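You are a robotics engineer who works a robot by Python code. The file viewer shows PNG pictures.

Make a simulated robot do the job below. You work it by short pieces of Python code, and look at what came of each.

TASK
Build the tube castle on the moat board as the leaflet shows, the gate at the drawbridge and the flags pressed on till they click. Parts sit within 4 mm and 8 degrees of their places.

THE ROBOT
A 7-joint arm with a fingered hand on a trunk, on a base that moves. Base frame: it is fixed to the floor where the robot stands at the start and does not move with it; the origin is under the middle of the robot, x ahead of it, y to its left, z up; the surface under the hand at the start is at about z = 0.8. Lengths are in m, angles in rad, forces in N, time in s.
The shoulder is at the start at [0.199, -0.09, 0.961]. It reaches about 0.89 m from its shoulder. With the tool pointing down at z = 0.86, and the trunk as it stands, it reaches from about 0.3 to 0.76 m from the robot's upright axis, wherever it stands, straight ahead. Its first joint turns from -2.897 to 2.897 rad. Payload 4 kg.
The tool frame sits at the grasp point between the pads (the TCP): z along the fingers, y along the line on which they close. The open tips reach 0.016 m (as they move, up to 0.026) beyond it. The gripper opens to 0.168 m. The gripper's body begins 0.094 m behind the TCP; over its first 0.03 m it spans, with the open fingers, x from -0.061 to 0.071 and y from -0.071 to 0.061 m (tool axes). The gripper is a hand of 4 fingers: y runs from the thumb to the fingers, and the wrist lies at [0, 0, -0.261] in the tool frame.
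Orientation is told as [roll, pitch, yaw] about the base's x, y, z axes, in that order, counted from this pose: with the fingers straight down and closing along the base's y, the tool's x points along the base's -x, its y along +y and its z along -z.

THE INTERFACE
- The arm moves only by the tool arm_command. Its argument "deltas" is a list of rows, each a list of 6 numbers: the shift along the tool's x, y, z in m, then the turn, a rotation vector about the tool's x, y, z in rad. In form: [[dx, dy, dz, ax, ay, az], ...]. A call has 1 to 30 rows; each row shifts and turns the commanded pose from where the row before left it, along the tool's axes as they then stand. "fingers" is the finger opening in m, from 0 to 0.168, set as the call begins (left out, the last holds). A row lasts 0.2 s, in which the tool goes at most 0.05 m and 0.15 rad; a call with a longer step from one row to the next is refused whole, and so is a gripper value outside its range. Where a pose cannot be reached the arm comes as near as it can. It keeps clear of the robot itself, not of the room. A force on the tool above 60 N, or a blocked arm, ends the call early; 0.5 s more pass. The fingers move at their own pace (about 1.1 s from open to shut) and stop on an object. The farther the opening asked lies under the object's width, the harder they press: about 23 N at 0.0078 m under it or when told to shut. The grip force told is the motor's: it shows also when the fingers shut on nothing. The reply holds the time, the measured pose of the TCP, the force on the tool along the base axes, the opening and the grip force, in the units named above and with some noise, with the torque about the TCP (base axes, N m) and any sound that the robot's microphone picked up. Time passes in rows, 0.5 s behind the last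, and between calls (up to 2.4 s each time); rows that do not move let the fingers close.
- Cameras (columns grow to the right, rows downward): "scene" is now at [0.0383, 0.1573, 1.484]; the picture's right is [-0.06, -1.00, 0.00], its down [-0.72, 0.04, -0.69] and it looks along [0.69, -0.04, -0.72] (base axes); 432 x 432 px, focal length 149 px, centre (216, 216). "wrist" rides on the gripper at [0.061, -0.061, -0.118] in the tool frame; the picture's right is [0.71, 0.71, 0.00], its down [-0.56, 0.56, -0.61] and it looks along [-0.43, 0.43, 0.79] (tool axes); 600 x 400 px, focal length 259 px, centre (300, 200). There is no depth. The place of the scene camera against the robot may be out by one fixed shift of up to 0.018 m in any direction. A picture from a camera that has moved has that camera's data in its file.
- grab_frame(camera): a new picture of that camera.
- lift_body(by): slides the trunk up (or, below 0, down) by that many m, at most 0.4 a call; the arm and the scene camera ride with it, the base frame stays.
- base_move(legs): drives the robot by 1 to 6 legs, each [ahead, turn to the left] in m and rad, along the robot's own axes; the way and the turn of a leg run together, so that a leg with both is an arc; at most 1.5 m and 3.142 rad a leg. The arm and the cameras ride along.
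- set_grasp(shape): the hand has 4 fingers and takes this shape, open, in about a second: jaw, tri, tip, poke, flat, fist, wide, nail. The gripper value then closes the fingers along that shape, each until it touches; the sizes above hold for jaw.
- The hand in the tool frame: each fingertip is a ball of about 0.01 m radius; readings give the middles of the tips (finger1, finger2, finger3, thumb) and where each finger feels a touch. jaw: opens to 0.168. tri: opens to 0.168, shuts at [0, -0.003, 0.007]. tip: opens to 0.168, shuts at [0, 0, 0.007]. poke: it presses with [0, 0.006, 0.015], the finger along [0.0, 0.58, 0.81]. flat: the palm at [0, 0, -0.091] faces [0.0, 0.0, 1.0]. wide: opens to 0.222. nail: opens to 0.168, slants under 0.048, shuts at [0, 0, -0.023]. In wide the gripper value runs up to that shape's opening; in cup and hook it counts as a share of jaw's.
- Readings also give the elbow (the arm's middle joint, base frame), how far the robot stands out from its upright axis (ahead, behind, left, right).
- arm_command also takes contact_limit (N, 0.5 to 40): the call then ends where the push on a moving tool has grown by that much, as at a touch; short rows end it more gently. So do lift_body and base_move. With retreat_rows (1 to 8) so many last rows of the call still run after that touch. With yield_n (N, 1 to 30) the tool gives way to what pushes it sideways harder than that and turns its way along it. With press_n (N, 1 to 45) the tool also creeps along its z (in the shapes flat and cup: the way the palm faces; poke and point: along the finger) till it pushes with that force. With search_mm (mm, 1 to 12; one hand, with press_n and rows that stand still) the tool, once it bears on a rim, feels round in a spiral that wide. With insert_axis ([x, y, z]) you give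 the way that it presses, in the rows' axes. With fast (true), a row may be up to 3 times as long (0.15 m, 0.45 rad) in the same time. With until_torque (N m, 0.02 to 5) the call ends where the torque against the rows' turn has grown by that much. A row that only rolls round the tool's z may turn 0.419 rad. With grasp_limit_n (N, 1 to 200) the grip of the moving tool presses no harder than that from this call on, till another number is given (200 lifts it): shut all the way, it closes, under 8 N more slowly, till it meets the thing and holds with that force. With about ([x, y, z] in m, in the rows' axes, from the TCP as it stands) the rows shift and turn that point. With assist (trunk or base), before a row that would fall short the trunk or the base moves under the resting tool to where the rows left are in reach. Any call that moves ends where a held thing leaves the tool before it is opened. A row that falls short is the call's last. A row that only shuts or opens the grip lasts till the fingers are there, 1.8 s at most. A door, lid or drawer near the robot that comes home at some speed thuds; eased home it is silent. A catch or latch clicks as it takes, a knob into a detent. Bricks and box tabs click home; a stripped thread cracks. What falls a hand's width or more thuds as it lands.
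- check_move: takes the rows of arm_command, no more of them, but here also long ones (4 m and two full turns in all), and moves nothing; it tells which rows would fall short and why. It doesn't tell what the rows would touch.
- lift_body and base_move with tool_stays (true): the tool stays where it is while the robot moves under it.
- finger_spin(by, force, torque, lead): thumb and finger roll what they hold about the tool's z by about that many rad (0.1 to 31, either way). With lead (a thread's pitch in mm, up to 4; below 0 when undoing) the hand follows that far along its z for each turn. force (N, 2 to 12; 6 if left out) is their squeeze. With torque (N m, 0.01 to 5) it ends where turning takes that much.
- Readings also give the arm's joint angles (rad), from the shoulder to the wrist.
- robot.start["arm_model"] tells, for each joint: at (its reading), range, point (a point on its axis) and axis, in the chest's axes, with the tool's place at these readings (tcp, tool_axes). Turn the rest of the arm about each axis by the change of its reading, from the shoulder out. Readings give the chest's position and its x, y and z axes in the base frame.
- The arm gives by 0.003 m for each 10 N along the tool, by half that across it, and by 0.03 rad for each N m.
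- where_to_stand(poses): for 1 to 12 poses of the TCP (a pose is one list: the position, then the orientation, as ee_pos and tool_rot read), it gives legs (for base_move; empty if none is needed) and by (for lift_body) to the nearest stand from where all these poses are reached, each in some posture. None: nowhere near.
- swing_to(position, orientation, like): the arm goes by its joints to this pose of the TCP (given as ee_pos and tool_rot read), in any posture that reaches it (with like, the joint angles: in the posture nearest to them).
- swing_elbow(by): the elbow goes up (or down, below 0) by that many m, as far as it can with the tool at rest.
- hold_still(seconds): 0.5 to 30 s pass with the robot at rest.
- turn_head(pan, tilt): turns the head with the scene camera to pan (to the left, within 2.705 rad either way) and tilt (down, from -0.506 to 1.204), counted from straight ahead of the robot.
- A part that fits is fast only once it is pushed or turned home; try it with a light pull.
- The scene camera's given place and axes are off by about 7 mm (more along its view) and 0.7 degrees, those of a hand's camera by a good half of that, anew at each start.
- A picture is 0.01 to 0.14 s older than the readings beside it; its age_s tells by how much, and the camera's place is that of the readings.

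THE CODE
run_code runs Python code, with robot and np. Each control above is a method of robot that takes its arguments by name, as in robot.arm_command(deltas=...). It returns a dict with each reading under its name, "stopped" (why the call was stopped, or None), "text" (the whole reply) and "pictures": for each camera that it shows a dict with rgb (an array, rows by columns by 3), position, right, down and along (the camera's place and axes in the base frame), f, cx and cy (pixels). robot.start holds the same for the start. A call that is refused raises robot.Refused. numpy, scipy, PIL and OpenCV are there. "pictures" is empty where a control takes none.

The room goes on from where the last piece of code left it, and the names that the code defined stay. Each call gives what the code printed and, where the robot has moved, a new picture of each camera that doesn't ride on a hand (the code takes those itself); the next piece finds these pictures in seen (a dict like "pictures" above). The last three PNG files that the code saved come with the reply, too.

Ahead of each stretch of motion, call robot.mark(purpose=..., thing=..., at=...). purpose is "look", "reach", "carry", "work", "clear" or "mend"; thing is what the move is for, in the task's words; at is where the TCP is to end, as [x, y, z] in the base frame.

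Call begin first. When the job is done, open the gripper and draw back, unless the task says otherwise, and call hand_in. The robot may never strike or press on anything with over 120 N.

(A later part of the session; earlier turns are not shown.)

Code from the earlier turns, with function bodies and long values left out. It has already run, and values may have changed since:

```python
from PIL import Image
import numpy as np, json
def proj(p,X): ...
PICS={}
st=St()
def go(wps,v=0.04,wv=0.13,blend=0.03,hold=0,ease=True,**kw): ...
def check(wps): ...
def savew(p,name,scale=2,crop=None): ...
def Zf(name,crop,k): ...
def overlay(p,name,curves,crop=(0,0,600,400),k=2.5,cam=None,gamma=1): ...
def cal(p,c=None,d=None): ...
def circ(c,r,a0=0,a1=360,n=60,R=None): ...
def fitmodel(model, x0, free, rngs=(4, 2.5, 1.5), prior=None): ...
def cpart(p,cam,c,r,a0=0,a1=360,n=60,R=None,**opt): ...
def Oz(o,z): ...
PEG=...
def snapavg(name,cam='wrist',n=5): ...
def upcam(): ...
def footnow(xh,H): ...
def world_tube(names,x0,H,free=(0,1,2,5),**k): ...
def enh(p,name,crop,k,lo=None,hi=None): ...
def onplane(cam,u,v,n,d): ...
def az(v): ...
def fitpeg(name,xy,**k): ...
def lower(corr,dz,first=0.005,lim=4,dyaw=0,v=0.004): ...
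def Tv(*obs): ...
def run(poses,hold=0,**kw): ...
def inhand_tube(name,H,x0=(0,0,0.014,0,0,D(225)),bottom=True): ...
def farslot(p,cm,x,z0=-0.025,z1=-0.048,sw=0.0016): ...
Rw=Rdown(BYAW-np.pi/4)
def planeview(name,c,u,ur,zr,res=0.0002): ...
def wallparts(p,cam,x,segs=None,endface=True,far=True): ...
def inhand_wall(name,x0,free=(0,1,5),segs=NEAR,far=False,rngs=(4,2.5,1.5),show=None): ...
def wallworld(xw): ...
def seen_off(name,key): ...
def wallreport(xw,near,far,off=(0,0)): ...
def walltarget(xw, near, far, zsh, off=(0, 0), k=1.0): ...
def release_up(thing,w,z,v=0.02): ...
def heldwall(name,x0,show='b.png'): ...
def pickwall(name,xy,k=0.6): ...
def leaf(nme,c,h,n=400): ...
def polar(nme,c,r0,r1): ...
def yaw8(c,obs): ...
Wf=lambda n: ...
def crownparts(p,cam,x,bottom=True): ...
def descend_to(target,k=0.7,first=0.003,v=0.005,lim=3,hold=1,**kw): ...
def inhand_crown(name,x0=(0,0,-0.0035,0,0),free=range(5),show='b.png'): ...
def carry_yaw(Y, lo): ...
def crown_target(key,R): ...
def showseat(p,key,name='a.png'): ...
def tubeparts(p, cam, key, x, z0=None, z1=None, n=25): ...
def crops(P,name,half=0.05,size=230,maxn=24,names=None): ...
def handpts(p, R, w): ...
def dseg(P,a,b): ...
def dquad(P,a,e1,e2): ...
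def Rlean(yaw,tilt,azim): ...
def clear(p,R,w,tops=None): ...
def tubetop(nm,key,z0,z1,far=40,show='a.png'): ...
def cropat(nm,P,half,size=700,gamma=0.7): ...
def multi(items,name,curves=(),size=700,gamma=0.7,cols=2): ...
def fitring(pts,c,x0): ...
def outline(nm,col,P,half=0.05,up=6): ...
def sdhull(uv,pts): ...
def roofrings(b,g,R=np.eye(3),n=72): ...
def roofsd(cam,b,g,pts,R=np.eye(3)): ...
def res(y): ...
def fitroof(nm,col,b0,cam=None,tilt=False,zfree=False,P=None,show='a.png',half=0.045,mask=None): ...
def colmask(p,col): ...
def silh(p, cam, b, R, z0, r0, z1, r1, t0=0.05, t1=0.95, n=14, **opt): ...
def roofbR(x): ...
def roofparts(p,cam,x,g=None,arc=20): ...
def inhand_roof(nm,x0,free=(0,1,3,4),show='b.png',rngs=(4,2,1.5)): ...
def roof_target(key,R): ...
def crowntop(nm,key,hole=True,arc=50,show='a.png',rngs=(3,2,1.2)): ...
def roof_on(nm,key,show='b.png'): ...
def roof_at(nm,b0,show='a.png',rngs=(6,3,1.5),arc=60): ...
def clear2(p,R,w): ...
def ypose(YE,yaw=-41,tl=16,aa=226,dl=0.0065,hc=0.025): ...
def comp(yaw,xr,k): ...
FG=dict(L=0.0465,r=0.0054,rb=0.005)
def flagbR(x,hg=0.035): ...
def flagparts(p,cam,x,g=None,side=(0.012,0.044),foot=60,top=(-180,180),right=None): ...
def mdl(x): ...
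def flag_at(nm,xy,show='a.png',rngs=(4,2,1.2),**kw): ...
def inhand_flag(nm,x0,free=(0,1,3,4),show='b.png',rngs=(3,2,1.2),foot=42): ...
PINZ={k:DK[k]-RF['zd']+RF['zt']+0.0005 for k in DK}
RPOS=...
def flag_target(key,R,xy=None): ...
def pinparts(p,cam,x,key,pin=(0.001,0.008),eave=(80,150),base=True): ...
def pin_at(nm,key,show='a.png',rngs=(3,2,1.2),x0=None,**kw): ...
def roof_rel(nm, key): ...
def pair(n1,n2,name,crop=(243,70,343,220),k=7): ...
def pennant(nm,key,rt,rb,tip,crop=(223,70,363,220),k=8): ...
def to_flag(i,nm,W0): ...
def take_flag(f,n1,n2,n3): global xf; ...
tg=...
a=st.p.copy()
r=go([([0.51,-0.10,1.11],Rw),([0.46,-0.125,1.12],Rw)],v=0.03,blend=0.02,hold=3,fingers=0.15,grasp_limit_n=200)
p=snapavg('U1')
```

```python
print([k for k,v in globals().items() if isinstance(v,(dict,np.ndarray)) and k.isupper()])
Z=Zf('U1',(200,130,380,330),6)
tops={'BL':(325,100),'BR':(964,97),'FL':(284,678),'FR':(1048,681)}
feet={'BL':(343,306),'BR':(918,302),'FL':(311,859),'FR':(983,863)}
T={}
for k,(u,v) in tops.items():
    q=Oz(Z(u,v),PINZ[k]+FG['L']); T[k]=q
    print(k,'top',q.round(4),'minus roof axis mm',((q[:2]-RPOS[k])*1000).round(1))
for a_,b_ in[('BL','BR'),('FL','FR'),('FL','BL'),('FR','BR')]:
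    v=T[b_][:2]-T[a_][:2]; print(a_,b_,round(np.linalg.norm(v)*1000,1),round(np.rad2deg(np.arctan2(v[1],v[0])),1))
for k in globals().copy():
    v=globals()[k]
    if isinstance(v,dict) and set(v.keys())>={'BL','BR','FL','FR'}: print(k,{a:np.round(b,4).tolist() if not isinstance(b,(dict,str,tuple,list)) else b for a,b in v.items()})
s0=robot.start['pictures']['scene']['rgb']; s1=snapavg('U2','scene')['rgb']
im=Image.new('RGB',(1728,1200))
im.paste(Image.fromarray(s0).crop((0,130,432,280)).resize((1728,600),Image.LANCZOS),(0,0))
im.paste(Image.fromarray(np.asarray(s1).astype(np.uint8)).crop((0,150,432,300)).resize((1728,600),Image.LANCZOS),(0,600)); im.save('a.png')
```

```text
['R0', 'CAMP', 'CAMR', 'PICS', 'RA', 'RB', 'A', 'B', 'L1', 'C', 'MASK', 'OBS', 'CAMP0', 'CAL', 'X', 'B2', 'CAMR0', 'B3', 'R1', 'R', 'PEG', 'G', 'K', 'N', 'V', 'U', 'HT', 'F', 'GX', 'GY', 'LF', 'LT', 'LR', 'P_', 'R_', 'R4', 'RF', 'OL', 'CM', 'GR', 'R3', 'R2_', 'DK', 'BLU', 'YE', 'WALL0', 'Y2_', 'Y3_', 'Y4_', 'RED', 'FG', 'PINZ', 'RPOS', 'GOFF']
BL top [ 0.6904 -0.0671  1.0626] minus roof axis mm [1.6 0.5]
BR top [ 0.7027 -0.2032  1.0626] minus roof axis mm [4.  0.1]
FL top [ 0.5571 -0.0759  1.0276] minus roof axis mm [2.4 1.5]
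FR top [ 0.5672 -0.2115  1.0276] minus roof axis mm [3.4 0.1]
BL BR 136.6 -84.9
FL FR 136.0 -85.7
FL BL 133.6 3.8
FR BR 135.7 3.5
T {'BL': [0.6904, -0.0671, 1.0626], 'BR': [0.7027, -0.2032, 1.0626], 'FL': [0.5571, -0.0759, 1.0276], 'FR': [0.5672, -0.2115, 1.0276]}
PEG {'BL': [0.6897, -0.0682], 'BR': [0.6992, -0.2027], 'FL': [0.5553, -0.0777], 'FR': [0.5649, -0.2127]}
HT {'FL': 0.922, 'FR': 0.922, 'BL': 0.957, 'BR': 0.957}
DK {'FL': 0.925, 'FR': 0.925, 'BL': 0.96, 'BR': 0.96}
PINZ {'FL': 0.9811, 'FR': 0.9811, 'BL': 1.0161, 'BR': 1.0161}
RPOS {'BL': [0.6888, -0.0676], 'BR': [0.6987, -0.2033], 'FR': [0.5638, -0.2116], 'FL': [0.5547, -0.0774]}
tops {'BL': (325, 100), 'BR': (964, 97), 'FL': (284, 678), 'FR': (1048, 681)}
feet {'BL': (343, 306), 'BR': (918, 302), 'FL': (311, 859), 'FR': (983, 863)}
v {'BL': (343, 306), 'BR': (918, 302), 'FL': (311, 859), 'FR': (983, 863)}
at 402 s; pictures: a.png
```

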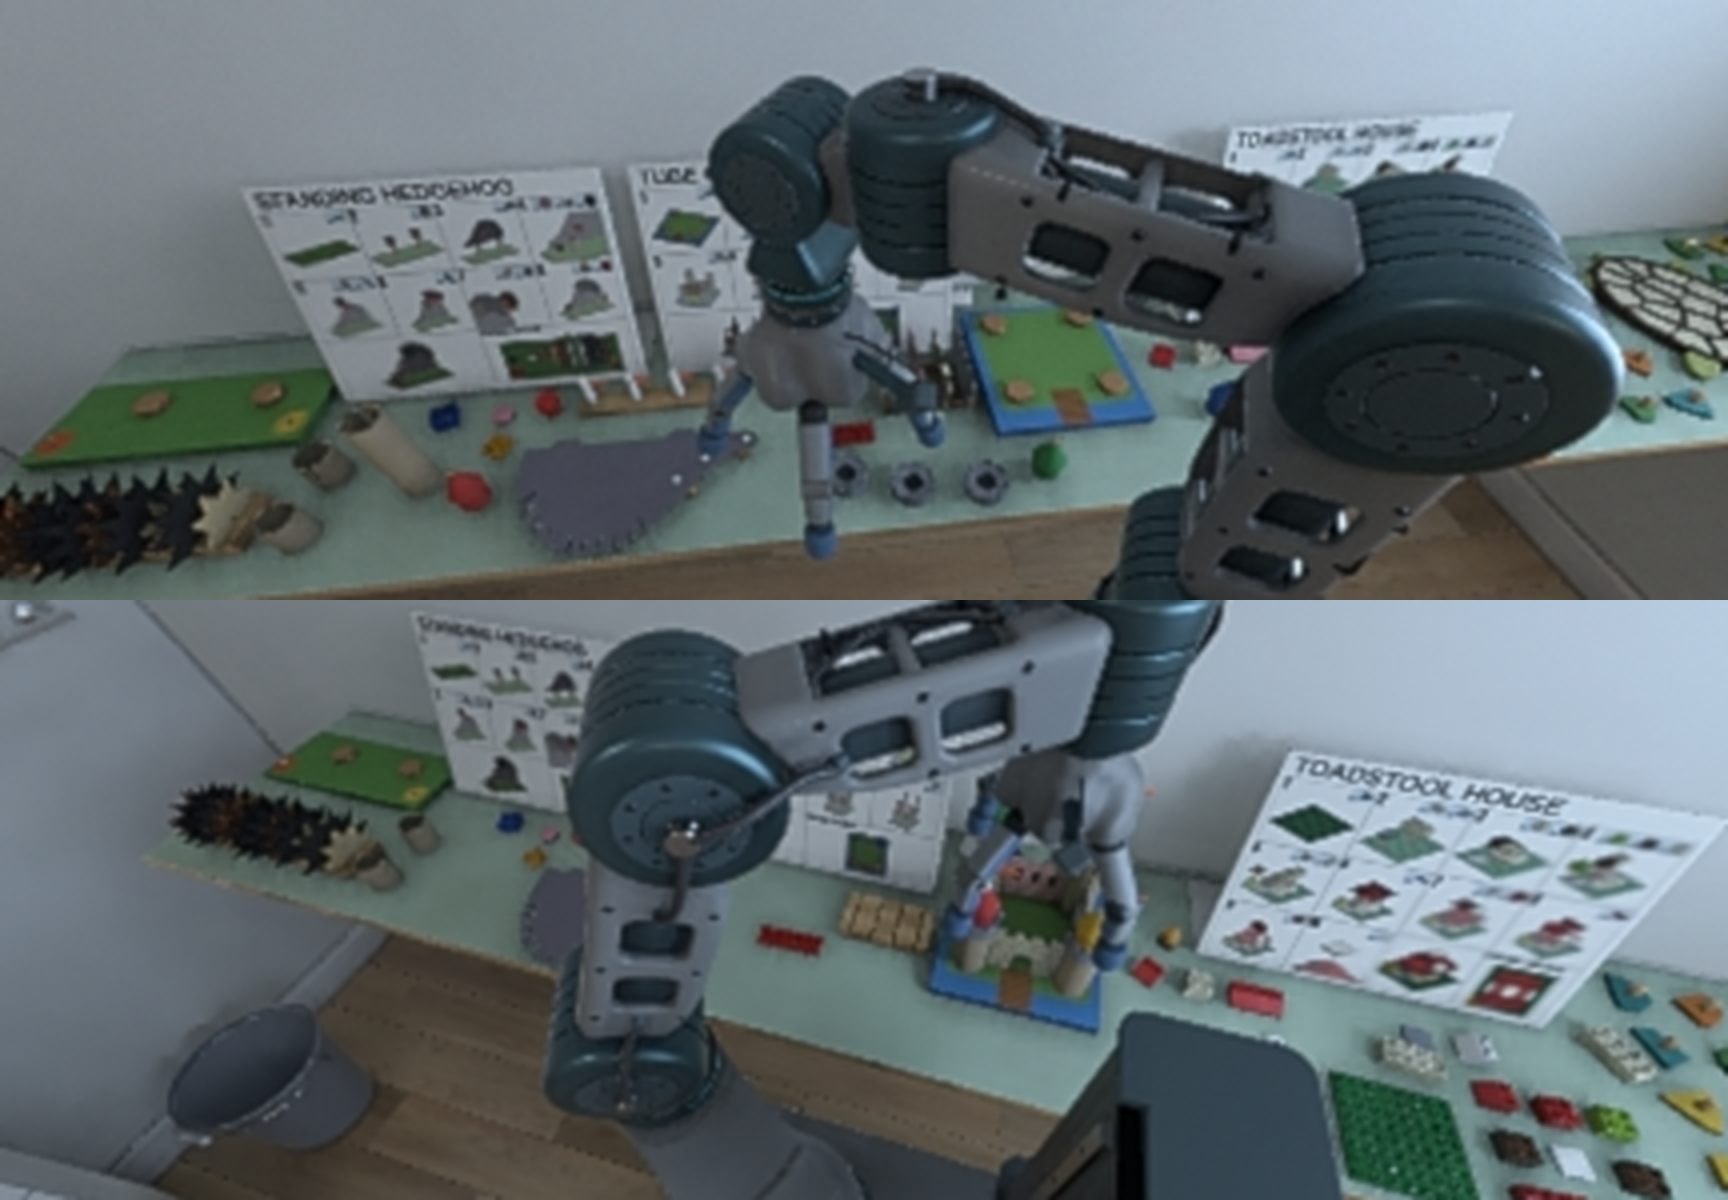

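```python
def fit_top(nm,key,x0=None):
    p=PICS[nm]; c_=cal(p); zt=PINZ[key]+FG['L']
    def mdl(x):
        b=np.array([x[0],x[1],zt]); v=c_['position']-b; a=np.rad2deg(np.arctan2(v[1],v[0]))
        return [cpart(p,c_,b,FG['r'],a+180-95,a+180+95,30,thr=5)]
    x,_=fitmodel(mdl,np.array(PEG[key][:2] if x0 is None else x0,float),(0,1),rngs=(3,2,1.2)); return x
for nm,key,uv in [('O1','BR',(1354,535)),('T1','FR',(1329,550))]:
    q=Oz(Wf(nm)(*uv),PINZ[key]+FG['L']); print(nm,key,'top minus peg mm',((q[:2]-PEG[key][:2])*1000).round(1))
for nm,key,uv in [('O6','BL',(551,87)),('Q7','FR',(566,133)),('T7','FL',(547,120))]:
    q=Oz(Zf(nm,(223,70,363,220),8)(*uv),PINZ[key]+FG['L']); print(nm,key,'top minus peg mm',((q[:2]-PEG[key][:2])*1000).round(1))
p=PICS['U1']; c_=cal(p)
L=[]
for k in PEG:
    xy=np.array(PEG[k][:2]); L.append(proj(c_,np.array([[xy[0],xy[1],z] for z in np.linspace(0.83,PINZ[k]+FG['L'],30)])))
    L.append(proj(c_,circ(np.r_[xy,PINZ[k]+FG['L']],FG['r'],n=12)))
overlay(p,'a.png',L,crop=(165,90,365,330),k=6,gamma=0.85)
```

```text
O1 BR top minus peg mm [ 1.5 -1.8]
T1 FR top minus peg mm [ 0.6 -0.1]
O6 BL top minus peg mm [-0.4  0.6]
Q7 FR top minus peg mm [-0.3  1.4]
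T7 FL top minus peg mm [1.4 0.9]
at 402 s; pictures: a.png
```

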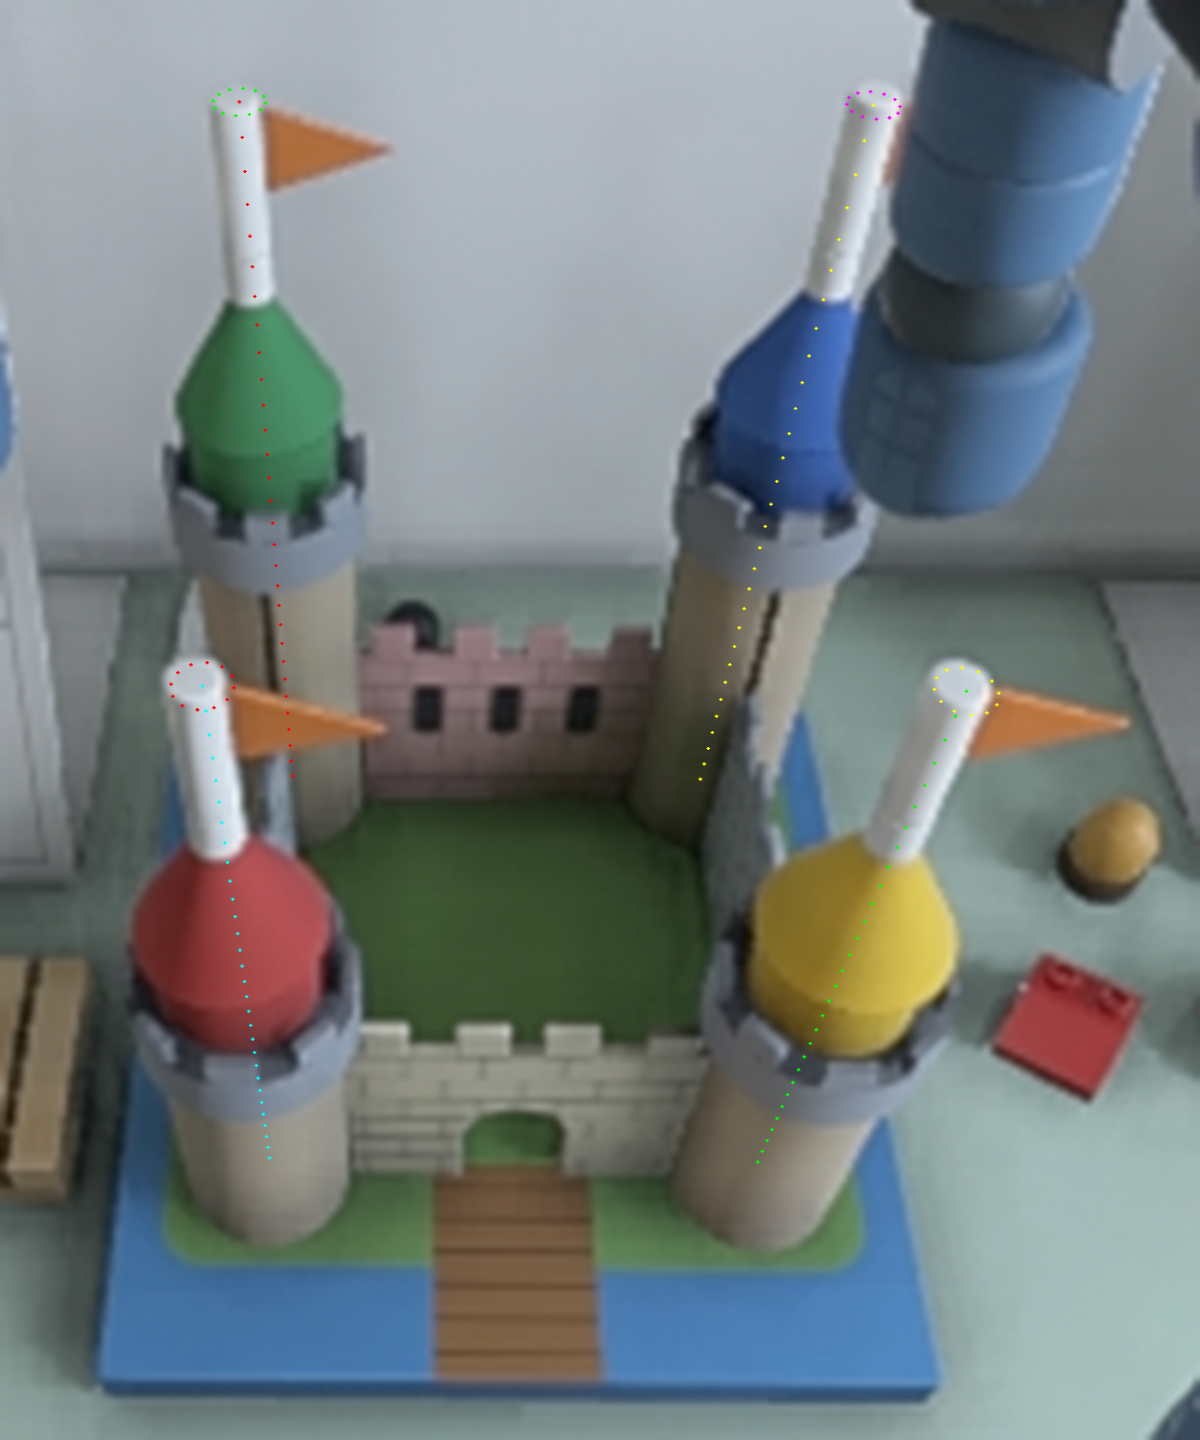

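Request:
hand_in()

```text
Handed in.
```

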